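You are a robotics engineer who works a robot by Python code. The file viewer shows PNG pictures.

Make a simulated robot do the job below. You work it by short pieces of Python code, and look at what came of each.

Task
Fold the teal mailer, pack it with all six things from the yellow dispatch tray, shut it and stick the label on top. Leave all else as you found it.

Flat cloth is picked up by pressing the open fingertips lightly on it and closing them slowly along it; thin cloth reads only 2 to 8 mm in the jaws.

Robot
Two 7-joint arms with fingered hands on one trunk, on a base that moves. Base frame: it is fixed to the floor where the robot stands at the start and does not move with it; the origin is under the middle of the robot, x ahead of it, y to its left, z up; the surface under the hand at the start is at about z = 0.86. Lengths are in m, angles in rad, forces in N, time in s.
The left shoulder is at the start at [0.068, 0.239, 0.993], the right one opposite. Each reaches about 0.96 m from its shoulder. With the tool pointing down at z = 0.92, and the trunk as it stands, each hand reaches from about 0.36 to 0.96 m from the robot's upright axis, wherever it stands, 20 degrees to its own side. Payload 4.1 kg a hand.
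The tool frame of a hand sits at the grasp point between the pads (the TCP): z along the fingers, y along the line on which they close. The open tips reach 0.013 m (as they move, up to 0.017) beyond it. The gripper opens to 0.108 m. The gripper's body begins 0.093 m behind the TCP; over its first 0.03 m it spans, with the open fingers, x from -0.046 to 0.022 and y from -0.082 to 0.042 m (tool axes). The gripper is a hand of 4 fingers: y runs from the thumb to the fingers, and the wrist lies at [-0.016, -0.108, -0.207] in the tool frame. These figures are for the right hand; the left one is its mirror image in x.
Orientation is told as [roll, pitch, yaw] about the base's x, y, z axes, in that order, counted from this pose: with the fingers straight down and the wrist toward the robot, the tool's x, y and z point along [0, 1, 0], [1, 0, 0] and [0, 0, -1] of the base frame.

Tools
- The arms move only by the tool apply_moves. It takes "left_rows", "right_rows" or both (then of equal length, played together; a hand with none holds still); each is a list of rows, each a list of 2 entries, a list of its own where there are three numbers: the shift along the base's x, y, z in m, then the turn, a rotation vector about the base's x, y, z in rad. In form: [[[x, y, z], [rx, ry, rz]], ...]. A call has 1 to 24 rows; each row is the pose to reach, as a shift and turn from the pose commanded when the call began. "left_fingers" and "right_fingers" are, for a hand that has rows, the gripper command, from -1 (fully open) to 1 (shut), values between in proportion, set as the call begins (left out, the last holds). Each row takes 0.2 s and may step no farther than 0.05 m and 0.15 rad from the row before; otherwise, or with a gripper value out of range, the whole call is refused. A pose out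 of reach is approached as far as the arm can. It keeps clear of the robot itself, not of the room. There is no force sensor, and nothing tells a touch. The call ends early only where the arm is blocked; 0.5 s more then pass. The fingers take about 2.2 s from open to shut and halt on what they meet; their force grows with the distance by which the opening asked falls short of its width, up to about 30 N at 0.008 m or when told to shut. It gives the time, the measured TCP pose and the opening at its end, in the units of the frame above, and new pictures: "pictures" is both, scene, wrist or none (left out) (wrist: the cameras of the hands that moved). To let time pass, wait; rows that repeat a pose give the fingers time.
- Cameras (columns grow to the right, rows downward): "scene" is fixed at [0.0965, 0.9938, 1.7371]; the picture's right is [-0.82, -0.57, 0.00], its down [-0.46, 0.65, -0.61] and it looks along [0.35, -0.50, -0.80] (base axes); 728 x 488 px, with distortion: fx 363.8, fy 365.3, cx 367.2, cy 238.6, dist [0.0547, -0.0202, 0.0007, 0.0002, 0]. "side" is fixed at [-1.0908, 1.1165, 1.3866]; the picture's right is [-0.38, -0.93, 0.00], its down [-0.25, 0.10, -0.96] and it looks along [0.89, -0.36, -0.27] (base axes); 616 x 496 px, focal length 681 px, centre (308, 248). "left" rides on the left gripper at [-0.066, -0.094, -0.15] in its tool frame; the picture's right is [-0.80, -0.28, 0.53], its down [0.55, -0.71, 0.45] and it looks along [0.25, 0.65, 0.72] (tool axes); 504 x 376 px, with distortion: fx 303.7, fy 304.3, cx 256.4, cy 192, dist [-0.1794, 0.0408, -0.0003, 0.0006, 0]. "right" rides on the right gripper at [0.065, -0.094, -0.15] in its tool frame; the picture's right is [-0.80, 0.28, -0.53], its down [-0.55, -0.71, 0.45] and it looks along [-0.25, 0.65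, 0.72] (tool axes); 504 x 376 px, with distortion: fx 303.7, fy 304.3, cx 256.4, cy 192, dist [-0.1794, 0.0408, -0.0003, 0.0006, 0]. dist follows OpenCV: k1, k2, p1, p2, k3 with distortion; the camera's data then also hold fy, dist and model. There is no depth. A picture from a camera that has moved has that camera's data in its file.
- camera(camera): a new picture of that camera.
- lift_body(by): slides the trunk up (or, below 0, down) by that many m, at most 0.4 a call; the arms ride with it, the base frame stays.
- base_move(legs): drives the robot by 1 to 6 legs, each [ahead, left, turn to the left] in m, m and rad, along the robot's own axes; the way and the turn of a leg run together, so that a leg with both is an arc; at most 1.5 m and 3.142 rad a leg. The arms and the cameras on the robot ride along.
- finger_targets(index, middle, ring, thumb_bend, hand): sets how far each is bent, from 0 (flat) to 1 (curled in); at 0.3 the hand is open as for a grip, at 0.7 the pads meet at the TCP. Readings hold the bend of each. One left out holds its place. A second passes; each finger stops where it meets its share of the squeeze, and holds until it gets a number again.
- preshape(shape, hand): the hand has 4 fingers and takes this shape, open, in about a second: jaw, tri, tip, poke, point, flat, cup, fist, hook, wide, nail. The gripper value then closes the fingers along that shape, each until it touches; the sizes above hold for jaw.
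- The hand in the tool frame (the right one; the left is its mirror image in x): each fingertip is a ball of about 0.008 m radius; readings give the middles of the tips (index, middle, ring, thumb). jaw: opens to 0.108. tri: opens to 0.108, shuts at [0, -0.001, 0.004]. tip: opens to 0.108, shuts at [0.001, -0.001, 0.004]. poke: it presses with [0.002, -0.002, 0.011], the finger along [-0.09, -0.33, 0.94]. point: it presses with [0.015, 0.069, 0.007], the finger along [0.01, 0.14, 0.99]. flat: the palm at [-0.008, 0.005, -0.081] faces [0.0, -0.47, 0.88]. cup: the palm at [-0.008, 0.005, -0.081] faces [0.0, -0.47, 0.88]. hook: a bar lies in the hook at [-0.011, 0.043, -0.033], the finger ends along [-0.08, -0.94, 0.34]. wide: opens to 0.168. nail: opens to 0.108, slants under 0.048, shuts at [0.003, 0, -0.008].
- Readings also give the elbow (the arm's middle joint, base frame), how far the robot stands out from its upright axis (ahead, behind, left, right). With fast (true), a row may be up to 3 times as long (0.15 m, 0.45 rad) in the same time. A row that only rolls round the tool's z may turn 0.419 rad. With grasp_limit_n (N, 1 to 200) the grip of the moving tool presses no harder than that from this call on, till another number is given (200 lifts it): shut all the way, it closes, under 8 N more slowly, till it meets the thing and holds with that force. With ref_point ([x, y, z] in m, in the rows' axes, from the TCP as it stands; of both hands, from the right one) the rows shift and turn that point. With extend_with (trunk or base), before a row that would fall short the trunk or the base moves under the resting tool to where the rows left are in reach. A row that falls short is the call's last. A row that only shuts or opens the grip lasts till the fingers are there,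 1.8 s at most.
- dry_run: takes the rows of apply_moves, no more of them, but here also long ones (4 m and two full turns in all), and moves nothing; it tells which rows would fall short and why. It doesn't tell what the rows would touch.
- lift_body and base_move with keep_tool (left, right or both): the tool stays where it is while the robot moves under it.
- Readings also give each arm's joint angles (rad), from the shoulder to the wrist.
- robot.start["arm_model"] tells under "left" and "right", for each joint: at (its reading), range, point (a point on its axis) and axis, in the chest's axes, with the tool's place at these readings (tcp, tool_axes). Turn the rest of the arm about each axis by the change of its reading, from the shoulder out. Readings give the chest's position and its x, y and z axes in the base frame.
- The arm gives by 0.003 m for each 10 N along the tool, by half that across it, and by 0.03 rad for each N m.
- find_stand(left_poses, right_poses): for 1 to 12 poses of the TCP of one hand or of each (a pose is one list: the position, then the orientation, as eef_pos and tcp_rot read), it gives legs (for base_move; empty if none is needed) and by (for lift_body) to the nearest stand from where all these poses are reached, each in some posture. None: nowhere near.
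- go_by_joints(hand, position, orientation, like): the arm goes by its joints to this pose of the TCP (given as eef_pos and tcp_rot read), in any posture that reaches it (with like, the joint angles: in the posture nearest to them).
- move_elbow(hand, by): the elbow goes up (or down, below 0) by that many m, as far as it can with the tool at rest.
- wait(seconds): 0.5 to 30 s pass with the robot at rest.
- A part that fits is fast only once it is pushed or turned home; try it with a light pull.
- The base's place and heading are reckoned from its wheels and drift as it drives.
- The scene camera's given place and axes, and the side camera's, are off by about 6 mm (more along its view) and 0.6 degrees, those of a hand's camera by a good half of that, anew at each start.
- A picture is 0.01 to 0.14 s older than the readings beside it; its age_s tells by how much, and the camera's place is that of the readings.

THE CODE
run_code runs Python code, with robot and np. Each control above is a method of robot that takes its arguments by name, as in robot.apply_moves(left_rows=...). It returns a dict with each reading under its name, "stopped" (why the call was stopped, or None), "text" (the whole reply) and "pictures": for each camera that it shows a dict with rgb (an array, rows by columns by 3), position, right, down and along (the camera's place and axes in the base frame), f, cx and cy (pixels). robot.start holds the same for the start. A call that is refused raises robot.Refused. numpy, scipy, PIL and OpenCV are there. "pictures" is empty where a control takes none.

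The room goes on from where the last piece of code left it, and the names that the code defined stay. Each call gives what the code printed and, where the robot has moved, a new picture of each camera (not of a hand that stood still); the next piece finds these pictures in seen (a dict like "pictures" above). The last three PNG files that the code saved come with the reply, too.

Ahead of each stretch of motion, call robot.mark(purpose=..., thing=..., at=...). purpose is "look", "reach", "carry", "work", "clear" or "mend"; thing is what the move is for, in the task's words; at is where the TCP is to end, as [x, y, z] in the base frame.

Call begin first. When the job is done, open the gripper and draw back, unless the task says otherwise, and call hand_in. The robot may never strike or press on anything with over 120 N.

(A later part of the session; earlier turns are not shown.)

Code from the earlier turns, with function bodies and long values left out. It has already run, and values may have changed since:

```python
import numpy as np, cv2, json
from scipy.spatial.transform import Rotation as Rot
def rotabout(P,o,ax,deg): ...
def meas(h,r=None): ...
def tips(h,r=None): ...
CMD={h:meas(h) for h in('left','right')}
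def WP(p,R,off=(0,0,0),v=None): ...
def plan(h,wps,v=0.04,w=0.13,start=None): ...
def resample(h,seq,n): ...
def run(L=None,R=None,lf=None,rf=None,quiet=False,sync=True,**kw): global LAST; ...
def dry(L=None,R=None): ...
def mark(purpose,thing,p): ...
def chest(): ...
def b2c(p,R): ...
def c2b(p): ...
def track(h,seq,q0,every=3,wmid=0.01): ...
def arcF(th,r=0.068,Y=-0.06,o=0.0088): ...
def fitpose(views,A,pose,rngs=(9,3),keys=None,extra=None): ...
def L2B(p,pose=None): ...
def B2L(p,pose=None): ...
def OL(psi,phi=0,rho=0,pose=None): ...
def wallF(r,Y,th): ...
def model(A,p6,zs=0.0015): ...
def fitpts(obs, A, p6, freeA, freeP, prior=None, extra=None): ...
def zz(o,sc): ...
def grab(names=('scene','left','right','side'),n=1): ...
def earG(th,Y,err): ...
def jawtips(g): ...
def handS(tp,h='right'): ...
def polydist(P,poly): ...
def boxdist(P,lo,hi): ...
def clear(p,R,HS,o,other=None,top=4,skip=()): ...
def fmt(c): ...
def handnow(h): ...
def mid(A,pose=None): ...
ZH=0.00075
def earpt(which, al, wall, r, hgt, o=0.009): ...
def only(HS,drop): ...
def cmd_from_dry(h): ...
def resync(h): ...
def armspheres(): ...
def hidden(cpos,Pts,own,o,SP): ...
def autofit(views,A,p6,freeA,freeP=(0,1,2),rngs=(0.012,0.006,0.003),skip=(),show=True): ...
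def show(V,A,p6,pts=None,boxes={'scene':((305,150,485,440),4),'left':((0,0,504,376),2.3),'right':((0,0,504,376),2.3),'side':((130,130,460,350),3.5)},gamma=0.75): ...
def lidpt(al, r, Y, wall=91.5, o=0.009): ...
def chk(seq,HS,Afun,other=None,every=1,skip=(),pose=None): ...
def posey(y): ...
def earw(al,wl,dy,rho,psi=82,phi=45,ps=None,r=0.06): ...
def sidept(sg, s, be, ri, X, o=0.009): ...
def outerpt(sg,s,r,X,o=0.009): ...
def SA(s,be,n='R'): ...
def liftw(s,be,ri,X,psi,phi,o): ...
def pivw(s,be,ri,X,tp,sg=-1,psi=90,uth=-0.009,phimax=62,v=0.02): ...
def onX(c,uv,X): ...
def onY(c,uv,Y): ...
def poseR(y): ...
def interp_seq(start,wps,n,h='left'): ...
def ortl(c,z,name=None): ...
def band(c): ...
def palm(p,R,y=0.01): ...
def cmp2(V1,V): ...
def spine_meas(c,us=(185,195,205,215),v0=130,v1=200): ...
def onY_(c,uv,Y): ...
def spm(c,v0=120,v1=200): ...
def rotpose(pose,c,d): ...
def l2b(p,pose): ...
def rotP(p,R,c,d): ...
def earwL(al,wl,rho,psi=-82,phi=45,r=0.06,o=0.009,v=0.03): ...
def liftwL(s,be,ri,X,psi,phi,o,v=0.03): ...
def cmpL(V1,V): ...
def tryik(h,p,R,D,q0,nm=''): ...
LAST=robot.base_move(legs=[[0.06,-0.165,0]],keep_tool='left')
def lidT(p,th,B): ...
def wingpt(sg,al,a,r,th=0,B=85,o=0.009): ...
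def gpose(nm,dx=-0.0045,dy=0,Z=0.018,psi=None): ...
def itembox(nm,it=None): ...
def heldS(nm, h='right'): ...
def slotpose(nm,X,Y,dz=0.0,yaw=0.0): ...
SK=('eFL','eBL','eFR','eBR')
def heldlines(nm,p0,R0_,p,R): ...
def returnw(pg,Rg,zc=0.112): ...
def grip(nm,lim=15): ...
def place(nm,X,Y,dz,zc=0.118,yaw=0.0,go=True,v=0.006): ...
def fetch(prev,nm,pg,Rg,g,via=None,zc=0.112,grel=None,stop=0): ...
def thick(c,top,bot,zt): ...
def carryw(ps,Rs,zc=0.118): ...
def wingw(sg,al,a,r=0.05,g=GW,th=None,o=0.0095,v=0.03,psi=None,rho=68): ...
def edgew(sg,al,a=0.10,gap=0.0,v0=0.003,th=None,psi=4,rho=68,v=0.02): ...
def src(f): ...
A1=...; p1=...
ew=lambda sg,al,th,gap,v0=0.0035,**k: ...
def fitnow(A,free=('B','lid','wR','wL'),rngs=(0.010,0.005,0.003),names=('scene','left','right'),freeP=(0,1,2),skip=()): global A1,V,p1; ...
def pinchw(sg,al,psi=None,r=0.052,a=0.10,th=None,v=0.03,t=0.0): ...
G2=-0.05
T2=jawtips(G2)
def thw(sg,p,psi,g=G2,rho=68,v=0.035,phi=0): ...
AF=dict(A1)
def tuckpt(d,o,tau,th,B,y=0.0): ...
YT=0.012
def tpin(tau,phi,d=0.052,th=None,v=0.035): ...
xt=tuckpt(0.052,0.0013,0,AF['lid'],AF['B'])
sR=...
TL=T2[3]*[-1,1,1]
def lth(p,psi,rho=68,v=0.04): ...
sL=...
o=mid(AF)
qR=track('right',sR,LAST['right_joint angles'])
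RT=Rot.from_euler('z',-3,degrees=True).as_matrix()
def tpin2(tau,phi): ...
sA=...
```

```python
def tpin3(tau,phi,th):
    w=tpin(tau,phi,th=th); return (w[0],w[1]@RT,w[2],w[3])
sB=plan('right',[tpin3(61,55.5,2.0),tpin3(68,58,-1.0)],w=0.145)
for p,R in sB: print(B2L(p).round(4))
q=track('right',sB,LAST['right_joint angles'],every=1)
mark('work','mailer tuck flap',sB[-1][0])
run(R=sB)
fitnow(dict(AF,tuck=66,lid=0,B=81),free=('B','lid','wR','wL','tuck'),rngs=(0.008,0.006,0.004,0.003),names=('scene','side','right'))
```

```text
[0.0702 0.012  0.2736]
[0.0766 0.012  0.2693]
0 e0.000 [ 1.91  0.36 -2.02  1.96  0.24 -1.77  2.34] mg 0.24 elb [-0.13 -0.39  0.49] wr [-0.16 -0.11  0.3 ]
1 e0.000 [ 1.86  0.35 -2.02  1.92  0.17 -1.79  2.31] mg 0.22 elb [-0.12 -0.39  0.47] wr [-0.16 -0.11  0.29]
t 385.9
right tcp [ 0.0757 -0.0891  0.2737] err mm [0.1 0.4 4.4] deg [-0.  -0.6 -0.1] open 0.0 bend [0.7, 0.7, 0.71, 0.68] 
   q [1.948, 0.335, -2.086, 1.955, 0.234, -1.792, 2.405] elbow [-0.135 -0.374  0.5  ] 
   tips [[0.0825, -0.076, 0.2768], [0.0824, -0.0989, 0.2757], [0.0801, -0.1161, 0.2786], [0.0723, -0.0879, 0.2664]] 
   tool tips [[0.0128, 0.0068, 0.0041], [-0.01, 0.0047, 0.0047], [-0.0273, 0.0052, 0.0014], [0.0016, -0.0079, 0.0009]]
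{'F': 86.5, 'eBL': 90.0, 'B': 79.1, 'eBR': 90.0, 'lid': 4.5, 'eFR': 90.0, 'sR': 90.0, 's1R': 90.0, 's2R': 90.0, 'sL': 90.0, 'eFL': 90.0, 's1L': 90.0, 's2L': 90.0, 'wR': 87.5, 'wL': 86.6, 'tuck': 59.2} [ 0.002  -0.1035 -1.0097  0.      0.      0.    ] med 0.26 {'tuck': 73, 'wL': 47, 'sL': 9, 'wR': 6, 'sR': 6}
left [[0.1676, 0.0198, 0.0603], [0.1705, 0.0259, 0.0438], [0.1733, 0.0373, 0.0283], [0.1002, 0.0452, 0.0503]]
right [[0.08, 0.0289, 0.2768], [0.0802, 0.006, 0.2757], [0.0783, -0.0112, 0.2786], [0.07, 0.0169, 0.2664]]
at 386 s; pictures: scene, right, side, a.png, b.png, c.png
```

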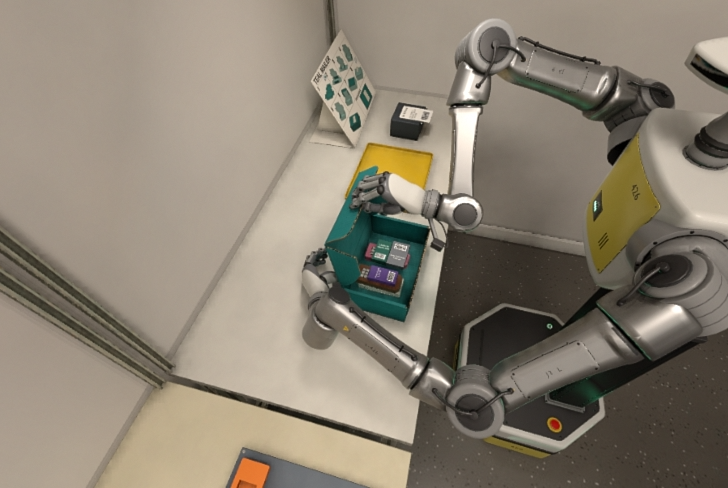

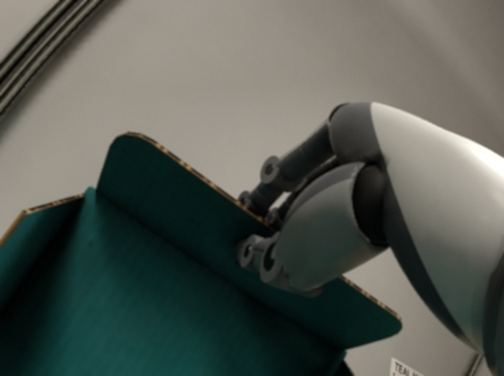

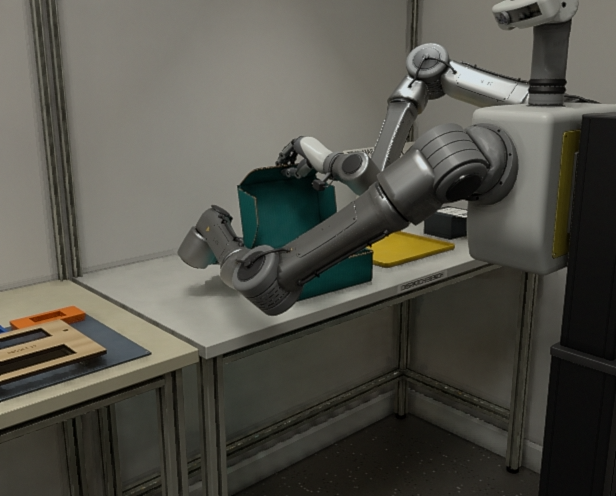

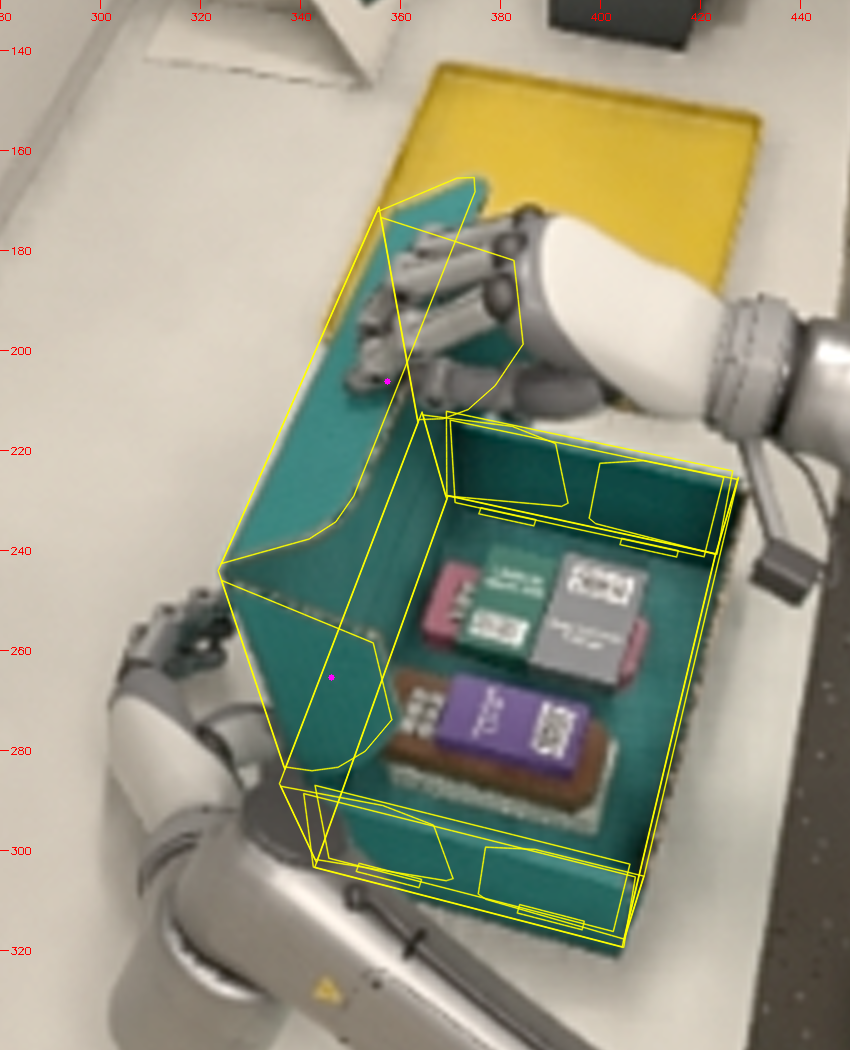

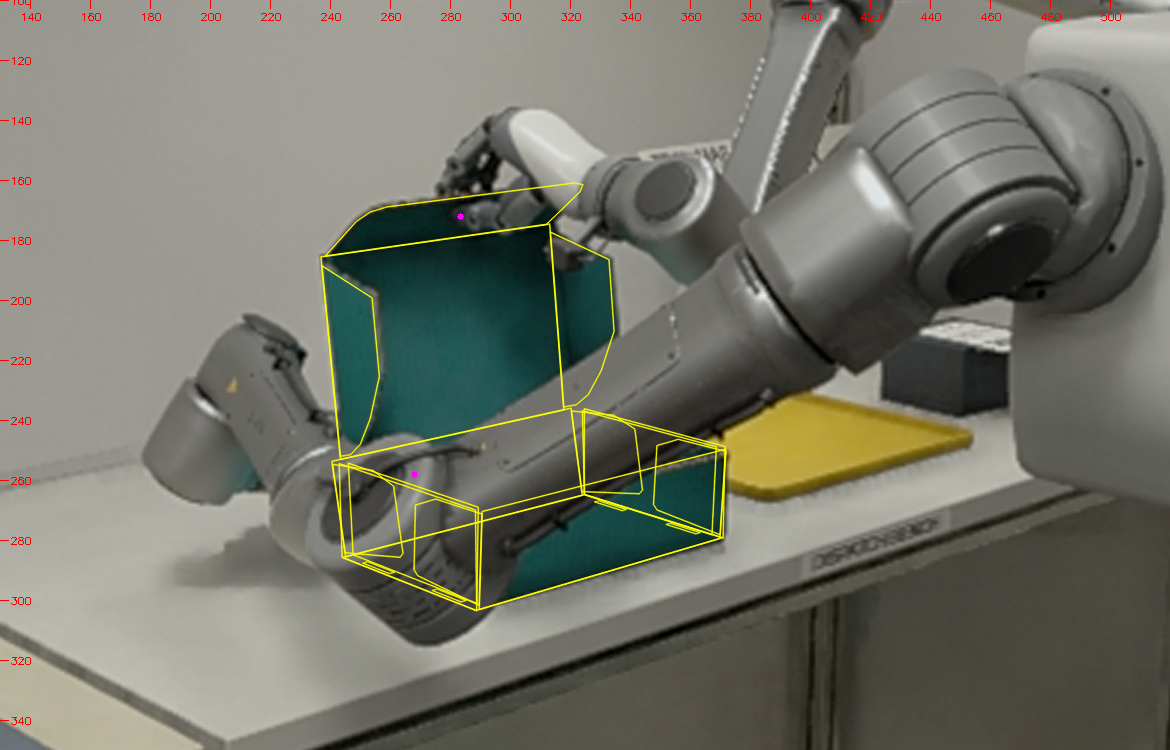

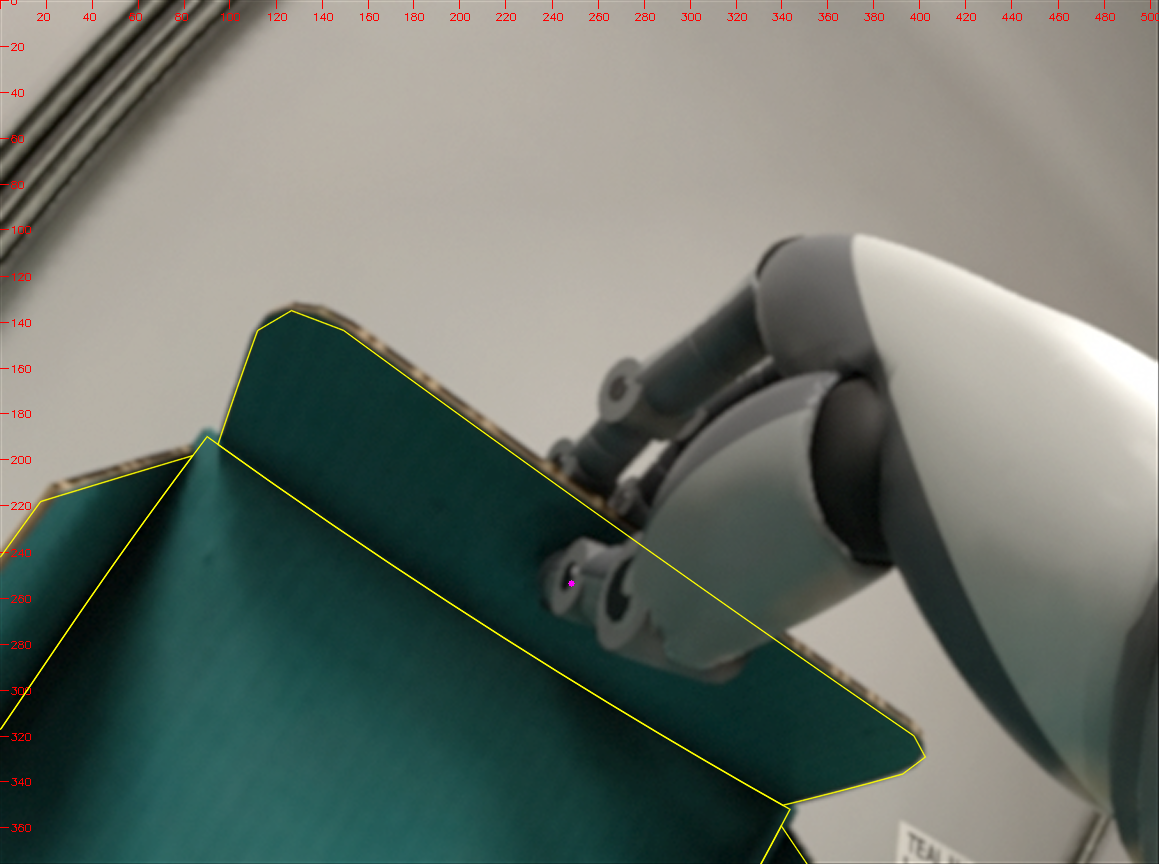

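```python
POSE=np.array([0.0,-0.1015,-0.6]); AF.update(B=81,lid=6,wR=88,wL=88,tuck=32)
YT=0.02
def rth(x,z,phi,g=G2,y=None,v=0.04,psi=0): return WP(L2B((x,YT if y is None else y,z)),OL(psi,phi),jawtips(g)[3],v=v)
sC=[CMD['right']]+plan('right',[rth(0.051,0.262,51,y=0.012),rth(0.047,0.294,43,y=0.014),rth(0.053,0.321,35,y=0.016),rth(0.071,0.330,27,y=0.018),rth(0.088,0.324,19),rth(0.095,0.311,11)],w=0.148)
HS=handS(T2,'right')
for p,R in sC:
    print(B2L(p+R@T2[3]).round(3),*[fmt(clear(p,R,HS,mid(dict(AF,tuck=t,lid=l)),top=2,skip=SK))+' |' for t,l in((32,6),(26,3),(38,9))])
q=track('right',sC,LAST['right_joint angles'],every=2)
mark('reach','mailer tuck flap',sC[-1][0])
run(R=sC,rf=G2,grasp_limit_n=200)
fitnow(dict(AF),free=('B','lid','wR','wL','tuck'),rngs=(0.010,0.006,0.004,0.003),names=('scene','side','right'))
```

```text
[0.059 0.007 0.238] tuck/idxM:7 lid/thT:37 | tuck/idxM:-9 lid/thT:45 | tuck/idxP:22 lid/thT:29 |
[0.051 0.012 0.262] tuck/ringT:21 lid/thT:49 | tuck/idxT:3 lid/thT:57 | tuck/thT:14 lid/thT:41 |
[0.047 0.014 0.294] tuck/thT:17 lid/thT:70 | tuck/idxT:27 lid/thT:77 | tuck/thT:-2 lid/thT:63 |
[0.053 0.016 0.321] tuck/thT:15 lid/thT:86 | tuck/thT:29 lid/thT:92 | tuck/thT:14 lid/thT:82 |
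[0.071 0.018 0.33 ] tuck/thT:17 lid/thT:86 | tuck/thT:19 lid/thT:90 | tuck/thT:28 lid/thT:83 |
[0.088 0.02  0.324] tuck/thT:18 lid/thT:76 | tuck/thT:7 lid/thT:78 | tuck/thT:35 lid/thT:74 |
[0.095 0.02  0.311] tuck/thT:16 lid/thT:62 | tuck/thT:-2 lid/thT:64 | tuck/thT:33 lid/thT:61 |
0 e0.000 [ 1.9   0.34 -2.05  1.93  0.2  -1.78  2.36] mg 0.22 elb [-0.13 -0.38  0.49] wr [-0.16 -0.11  0.29]
2 e0.000 [ 1.93  0.46 -1.78  1.97  0.47 -1.65  2.16] mg 0.36 elb [-0.14 -0.42  0.52] wr [-0.15 -0.1   0.4 ]
4 e0.000 [ 1.94  0.5  -1.61  1.8   0.8  -1.44  1.89] mg 0.56 elb [-0.14 -0.43  0.53] wr [-0.09 -0.1   0.48]
6 e0.000 [ 1.9   0.45 -1.53  1.56  1.08 -1.34  1.64] mg 0.67 elb [-0.13 -0.42  0.51] wr [-0.02 -0.09  0.5 ]
t 389.4
right tcp [ 0.1298 -0.0783  0.3213] err mm [-0.   0.8  0.6] deg [-0.3  0.4 -0.1] open 0.0561 bend [0.49, 0.49, 0.49, 0.49] 
   q [2.025, 0.468, -1.686, 1.59, 1.182, -1.222, 1.709] elbow [-0.152 -0.412  0.556] 
   tips [[0.1661, -0.0699, 0.3242], [0.1658, -0.0884, 0.3232], [0.1655, -0.107, 0.3284], [0.095, -0.0803, 0.3114]] 
   tool tips [[0.0089, 0.0361, 0.0037], [-0.0096, 0.0358, 0.0048], [-0.0282, 0.0367, -0.0002], [-0.0024, -0.036, 0.0033]]
{'F': 86.5, 'eBL': 90.0, 'B': 82.8, 'eBR': 90.0, 'lid': 5.6, 'eFR': 90.0, 'sR': 90.0, 's1R': 90.0, 's2R': 90.0, 'sL': 90.0, 'eFL': 90.0, 's1L': 90.0, 's2L': 90.0, 'wR': 90.5, 'wL': 85.8, 'tuck': 30.1} [-0.0004 -0.0999 -1.878   0.      0.      0.    ] med 0.2 {'tuck': 40, 'wL': 38, 'sL': 9, 'wR': 27, 'sR': 8}
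left [[0.1703, 0.0191, 0.0597], [0.1731, 0.0252, 0.0432], [0.1758, 0.0366, 0.0277], [0.1025, 0.0435, 0.0497]]
right [[0.1654, 0.0354, 0.3242], [0.1657, 0.0169, 0.3232], [0.166, -0.0017, 0.3284], [0.0947, 0.0227, 0.3114]]
at 389 s; pictures: scene, right, side, a.png, b.png, c.png
```

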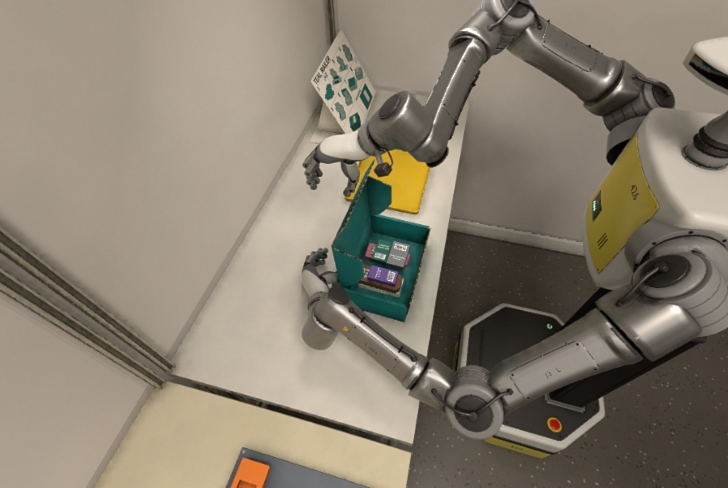

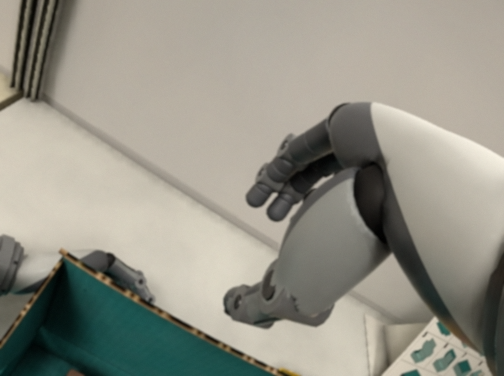

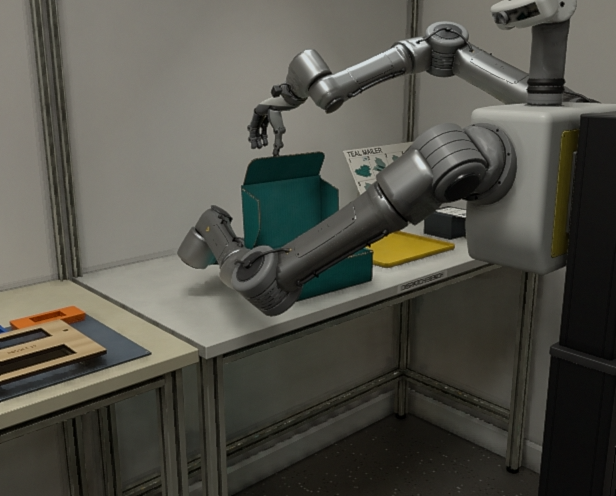

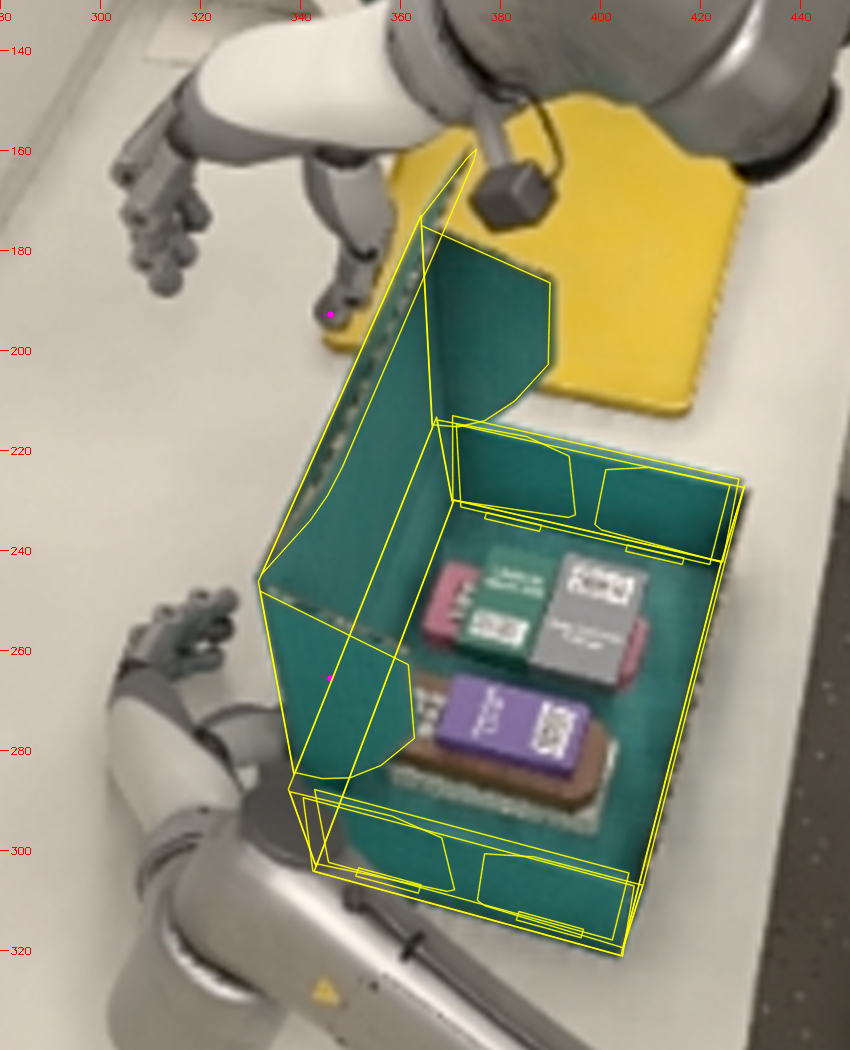

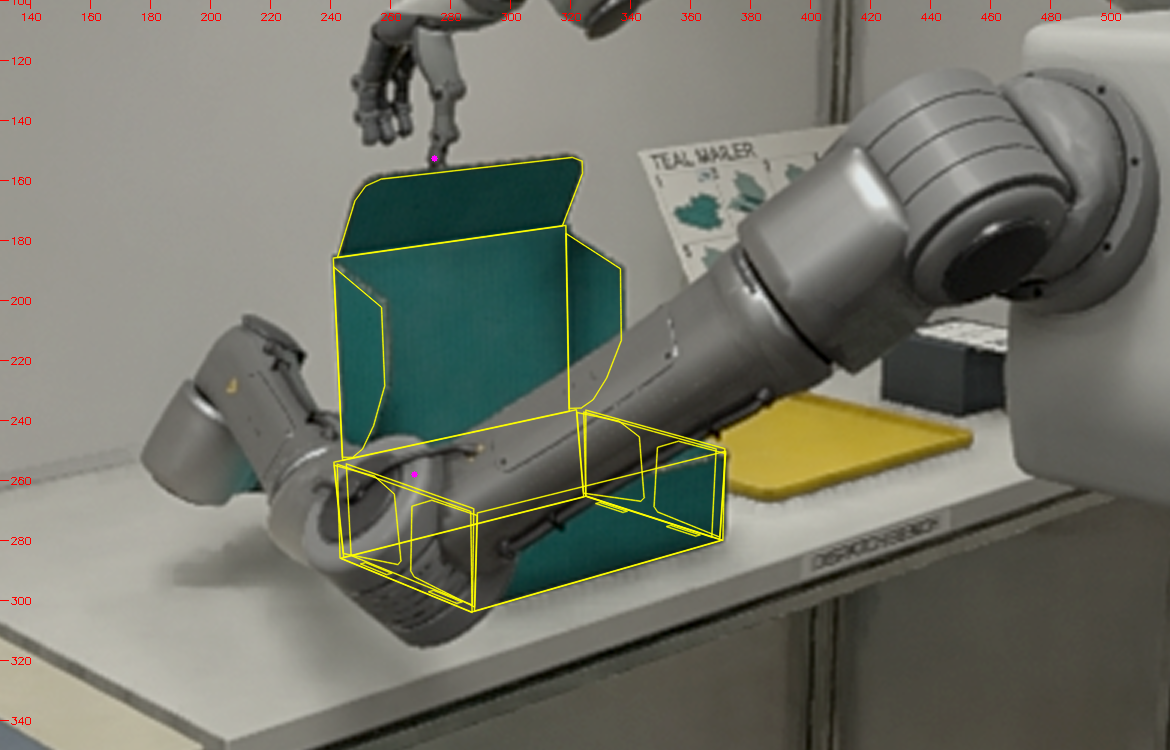

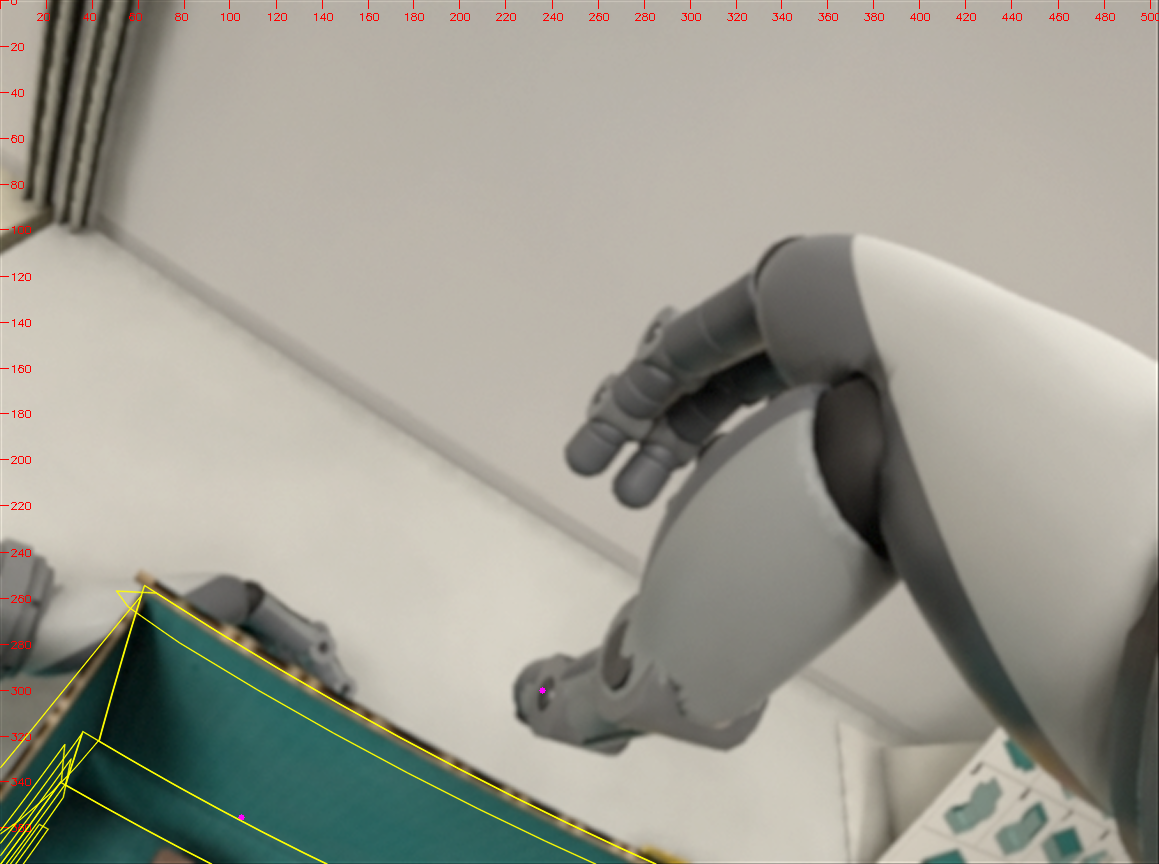

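```python
POSE=np.array([-0.0004,-0.1008,-1.2]); AF.update(B=82,lid=6.4,wR=89,wL=88,tuck=29); YT=0.025
def tpush(Th,tau,d,phi,g=G2,o=0.0100,v=0.035):
    return WP(L2B(tuckpt(d,o,tau,Th-AF['B'],AF['B'],YT)),OL(0,phi),jawtips(g)[3],v=v)
st=((88.4,28,0.059,10),(93,34,0.058,10),(99,42,0.0562,11),(106,52,0.054,12),(113,62,0.052,13),(120,72,0.050,15))
st2=((128,82,0.0475,17),(136,89,0.0455,19),(143,93,0.044,21),(150,94,0.043,22),(155,94,0.0425,23),(159,94,0.042,24))
sD=plan('right',[tpush(*s) for s in st]); print(len(sD))
sE=plan('right',[tpush(*s) for s in st2],start=sD[-1]); print(len(sE))
for (p,R),s in zip(sD[-6:]+sE,st+st2):
    print(s,B2L(p+R@T2[3]).round(3),'tip',tuckpt(0.072,0.0026,s[1],s[0]-82,82).round(3),fmt(clear(p,R,HS,mid(dict(AF,tuck=s[1],lid=s[0]-82)),other=handnow('left'),top=4,skip=SK)))
q=track('right',sD+sE,LAST['right_joint angles'],every=2)
dry(R=sD+sE)
mark('work','mailer lid',sD[-1][0])
run(R=sD)
fitnow(dict(AF,tuck=71,lid=38),free=('B','lid','wR','wL','tuck'),rngs=(0.010,0.006,0.004,0.003),names=('scene','side','right'))
```

```text
6
6
(88.4, 28, 0.059, 10) [0.082 0.025 0.299] tip [0.07  0.    0.307] tuck/thT:1 lid/thT:51 wL/thT:108 wR/ringT:147
(93, 34, 0.058, 10) [0.06  0.025 0.294] tip [0.045 0.    0.301] tuck/thT:1 lid/thT:50 wL/thT:107 wR/ringT:141
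(99, 42, 0.0562, 11) [0.032 0.025 0.283] tip [0.015 0.    0.287] tuck/thT:1 lid/thT:48 wL/idxT:101 wR/ringT:134
(106, 52, 0.054, 12) [0.004 0.025 0.265] tip [-0.016  0.     0.265] tuck/thT:1 lid/idxT:41 wL/idxT:92 wR/ringT:127
(113, 62, 0.052, 13) [-0.02   0.025  0.243] tip [-0.04   0.     0.238] tuck/thT:1 lid/idxT:26 wL/idxT:84 wR/ringT:121
(120, 72, 0.05, 15) [-0.038  0.025  0.219] tip [-0.058  0.     0.207] tuck/thT:1 lid/idxT:16 wL/idxT:80 wR/ringT:117
(128, 82, 0.0475, 17) [-0.052  0.025  0.192] tip [-0.069  0.     0.173] tuck/thT:1 lid/idxT:12 wL/idxT:78 F/thT:111
(136, 89, 0.0455, 19) [-0.062  0.025  0.167] tip [-0.075  0.     0.143] tuck/thT:1 lid/idxT:9 wL/idxT:77 F/thT:84
(143, 93, 0.044, 21) [-0.068  0.025  0.146] tip [-0.078  0.     0.118] tuck/thT:1 lid/idxT:7 F/thT:62 wL/idxT:77
(150, 94, 0.043, 22) [-0.074  0.025  0.126] tip [-0.08   0.     0.096] tuck/thT:1 lid/idxT:3 F/thT:41 wL/idxT:76
(155, 94, 0.0425, 23) [-0.078  0.025  0.111] tip [-0.081  0.     0.081] lid/idxT:1 tuck/thT:1 F/thT:26 wL/idxT:76
(159, 94, 0.042, 24) [-0.079  0.025  0.1  ] tip [-0.081  0.     0.069] lid/idxT:-2 tuck/thT:1 F/thT:15 wL/idxT:76
0 e0.000 [ 2.    0.45 -1.67  1.61  1.17 -1.25  1.74] mg 0.76 elb [-0.15 -0.41  0.54] wr [-0.03 -0.09  0.49]
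2 e0.000 [ 1.99  0.47 -1.65  1.8   1.1  -1.34  1.89] mg 0.67 elb [-0.15 -0.42  0.54] wr [-0.08 -0.09  0.48]
4 e0.000 [ 1.95  0.46 -1.66  1.98  1.   -1.45  2.08] mg 0.54 elb [-0.14 -0.41  0.53] wr [-0.14 -0.09  0.43]
6 e0.000 [ 1.89  0.39 -1.72  2.08  0.85 -1.56  2.24] mg 0.43 elb [-0.13 -0.4   0.5 ] wr [-0.18 -0.08  0.37]
8 e0.000 [ 1.81  0.32 -1.79  2.11  0.71 -1.67  2.35] mg 0.34 elb [-0.12 -0.38  0.46] wr [-0.21 -0.08  0.32]
10 e0.000 [ 1.73  0.27 -1.84  2.1   0.61 -1.74  2.38] mg 0.27 elb [-0.12 -0.37  0.42] wr [-0.23 -0.08  0.28]
11 e0.000 [ 1.7   0.25 -1.85  2.09  0.57 -1.77  2.39] mg 0.24 elb [-0.11 -0.37  0.4 ] wr [-0.23 -0.08  0.26]
every row is in reach
right fingertips at the last pose, as now bent (base frame): [[0.351, 0.545, 0.988], [0.357, 0.527, 0.988], [0.362, 0.51, 0.992], [0.292, 0.512, 0.959]]
t 391.0
right tcp [-0.0057 -0.0725  0.2296] err mm [-2.2 -0.5 -1.8] deg [ 0.1  0.3 -0. ] open 0.0579 bend [0.49, 0.49, 0.49, 0.48] 
   q [1.997, 0.44, -1.756, 2.063, 0.953, -1.442, 2.222] elbow [-0.148 -0.403  0.539] 
   tips [[0.0303, -0.0643, 0.2352], [0.0299, -0.0828, 0.234], [0.0291, -0.1014, 0.2391], [-0.0416, -0.0756, 0.2167]] 
   tool tips [[0.0089, 0.0361, 0.0037], [-0.0096, 0.0358, 0.0048], [-0.0282, 0.0367, -0.0002], [-0.0039, -0.0379, 0.0034]]
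{'F': 86.5, 'eBL': 90.0, 'B': 87.5, 'eBR': 90.0, 'lid': 34.9, 'eFR': 90.0, 'sR': 90.0, 's1R': 90.0, 's2R': 90.0, 'sL': 90.0, 'eFL': 90.0, 's1L': 90.0, 's2L': 90.0, 'wR': 89.0, 'wL': 84.8, 'tuck': 68.9} [-0.0005 -0.1001 -1.6456  0.      0.      0.    ] med 0.26 {'tuck': 6, 'wL': 20, 'sL': 9, 'sR': 8}
left [[0.1703, 0.0186, 0.0599], [0.1732, 0.0247, 0.0434], [0.1759, 0.0361, 0.0279], [0.1027, 0.0433, 0.0499]]
right [[0.0298, 0.0366, 0.2352], [0.0299, 0.0181, 0.234], [0.0297, -0.0005, 0.2391], [-0.0418, 0.0233, 0.2167]]
at 391 s; pictures: scene, right, side, a.png, b.png, c.png
```

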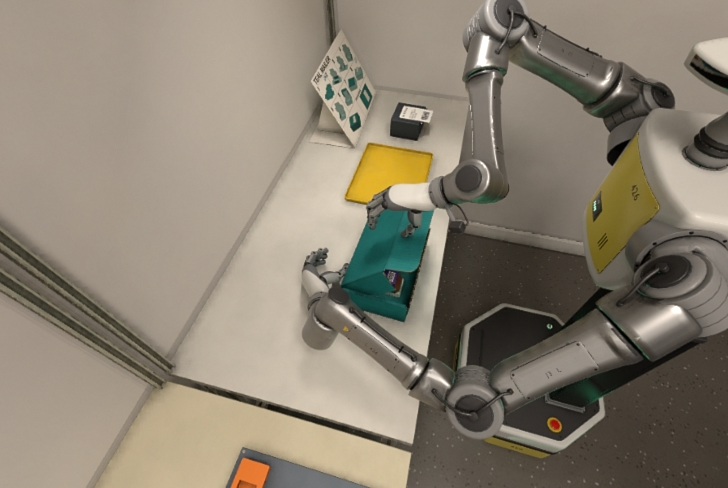

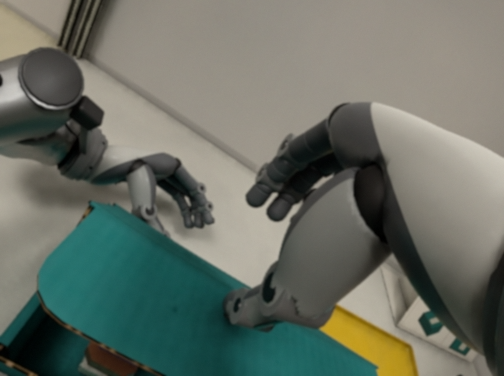

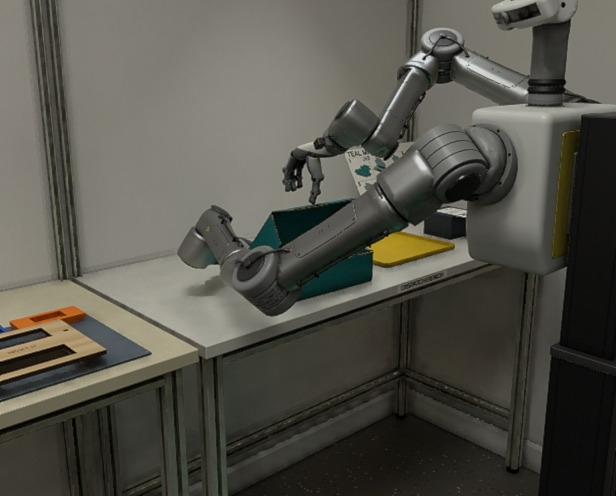

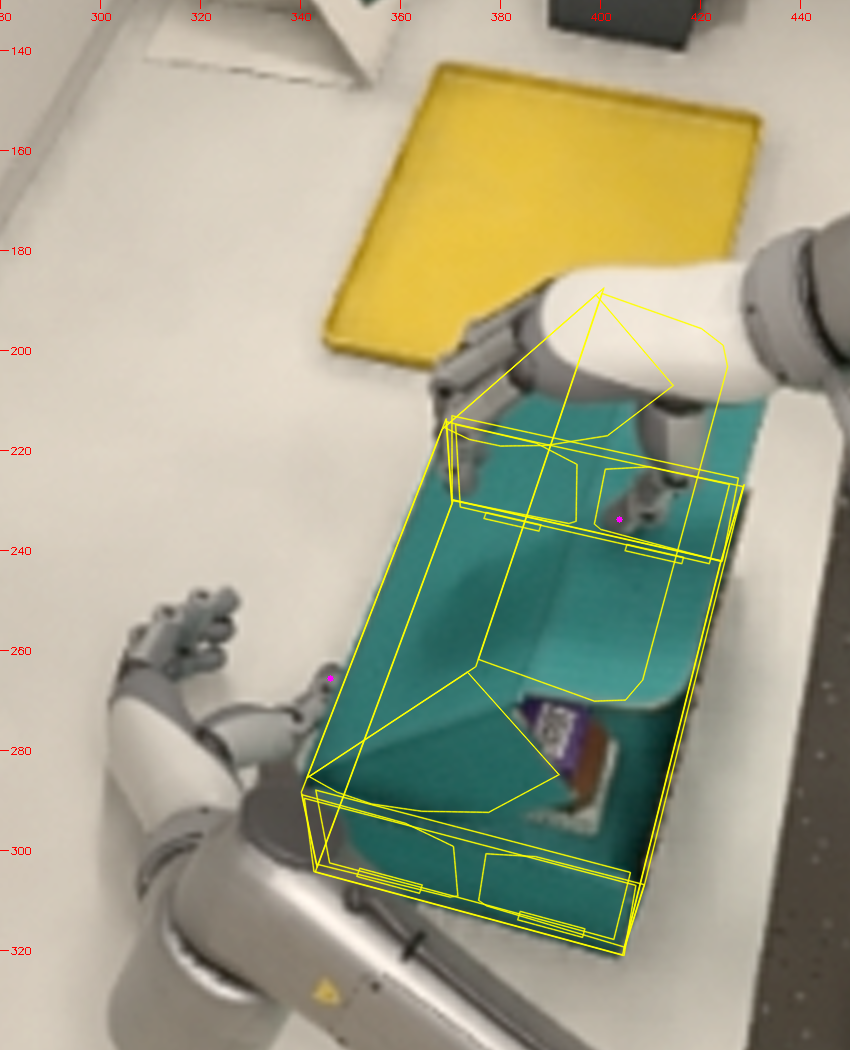

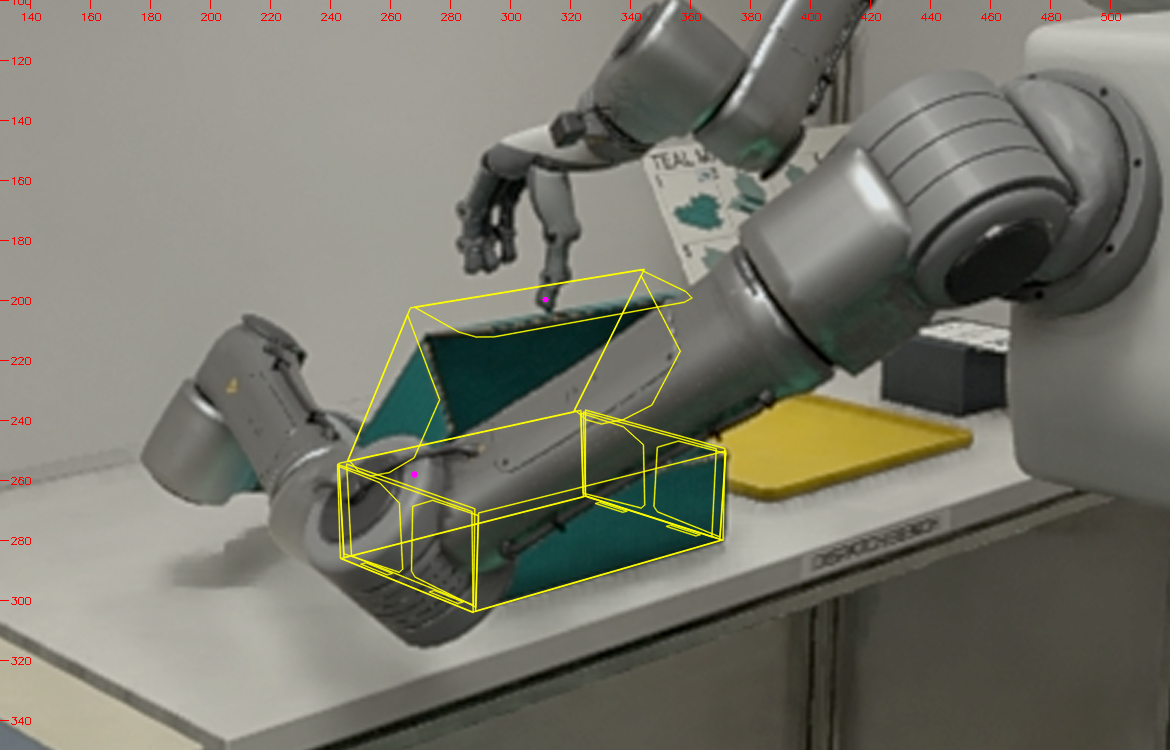

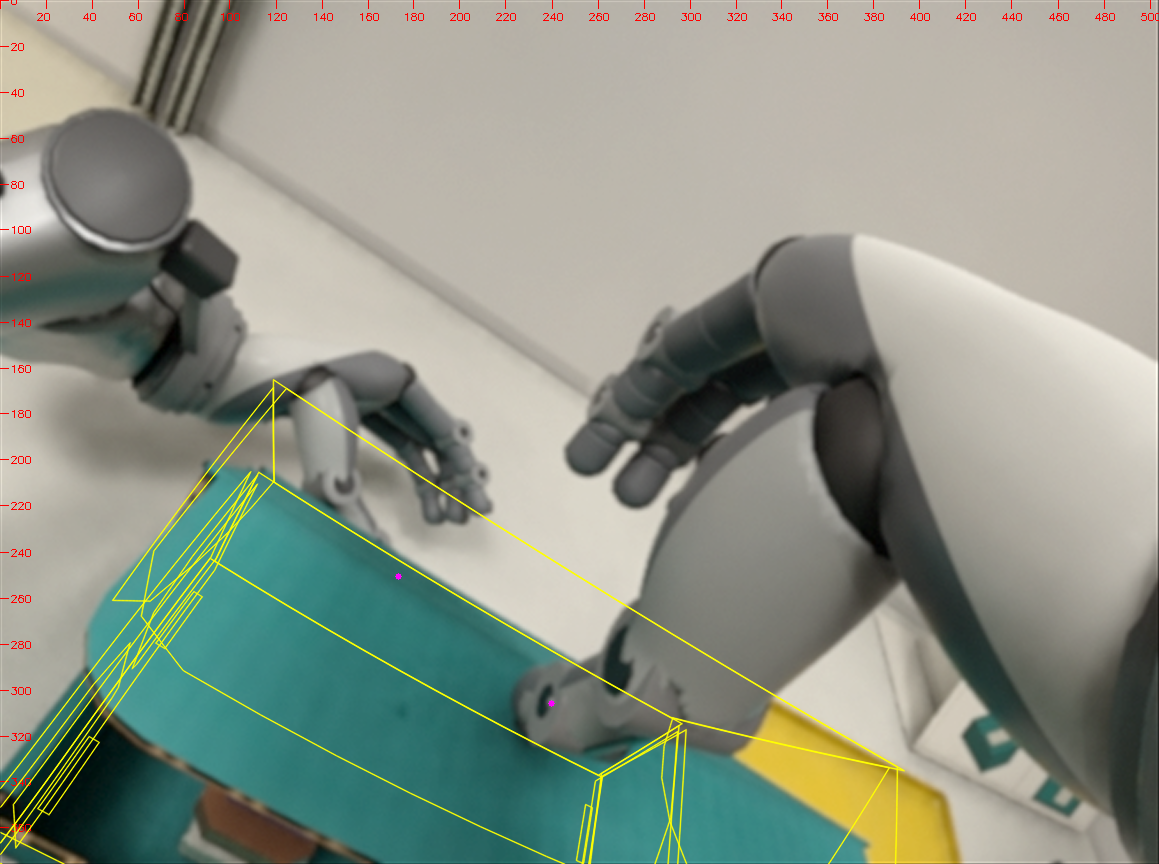

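```python
fitnow(dict(AF,tuck=45,lid=46,B=86),free=('B','lid','wR','wL','tuck'),rngs=(0.012,0.008,0.004,0.003),names=('scene','side','right'),freeP=(0,1,2))
def tuckcoords(p,A,pose):
    p=B2L(p,pose); c=tuckpt(0,0,A['tuck'],A['lid'],A['B']); u=tuckpt(1,0,A['tuck'],A['lid'],A['B'])-c; n=tuckpt(0,1,A['tuck'],A['lid'],A['B'])-c
    return ((p-c)@u).round(4),((p-c)@n).round(4),c.round(4)
print(tuckcoords(tips('right')[3],A1,p1[:3]))
```

```text
{'F': 86.5, 'eBL': 90.0, 'B': 87.4, 'eBR': 90.0, 'lid': 44.5, 'eFR': 90.0, 'sR': 90.0, 's1R': 90.0, 's2R': 90.0, 'sL': 90.0, 'eFL': 90.0, 's1L': 90.0, 's2L': 90.0, 'wR': 89.0, 'wL': 85.0, 'tuck': 35.7} [-0.0006 -0.1    -2.1922  0.      0.      0.    ] med 0.29 {'tuck': 42, 'wL': 22, 'sL': 9, 'sR': 7}
left [[0.1702, 0.0202, 0.0599], [0.173, 0.0263, 0.0434], [0.1756, 0.0377, 0.0279], [0.1023, 0.0442, 0.0499]]
right [[0.0295, 0.0368, 0.2352], [0.0298, 0.0183, 0.234], [0.0297, -0.0003, 0.2391], [-0.0419, 0.0228, 0.2167]]
(np.float64(0.0233), np.float64(0.0114), array([-0.0216,  0.    ,  0.2006]))
at 391 s; pictures: a.png, b.png, c.png
```

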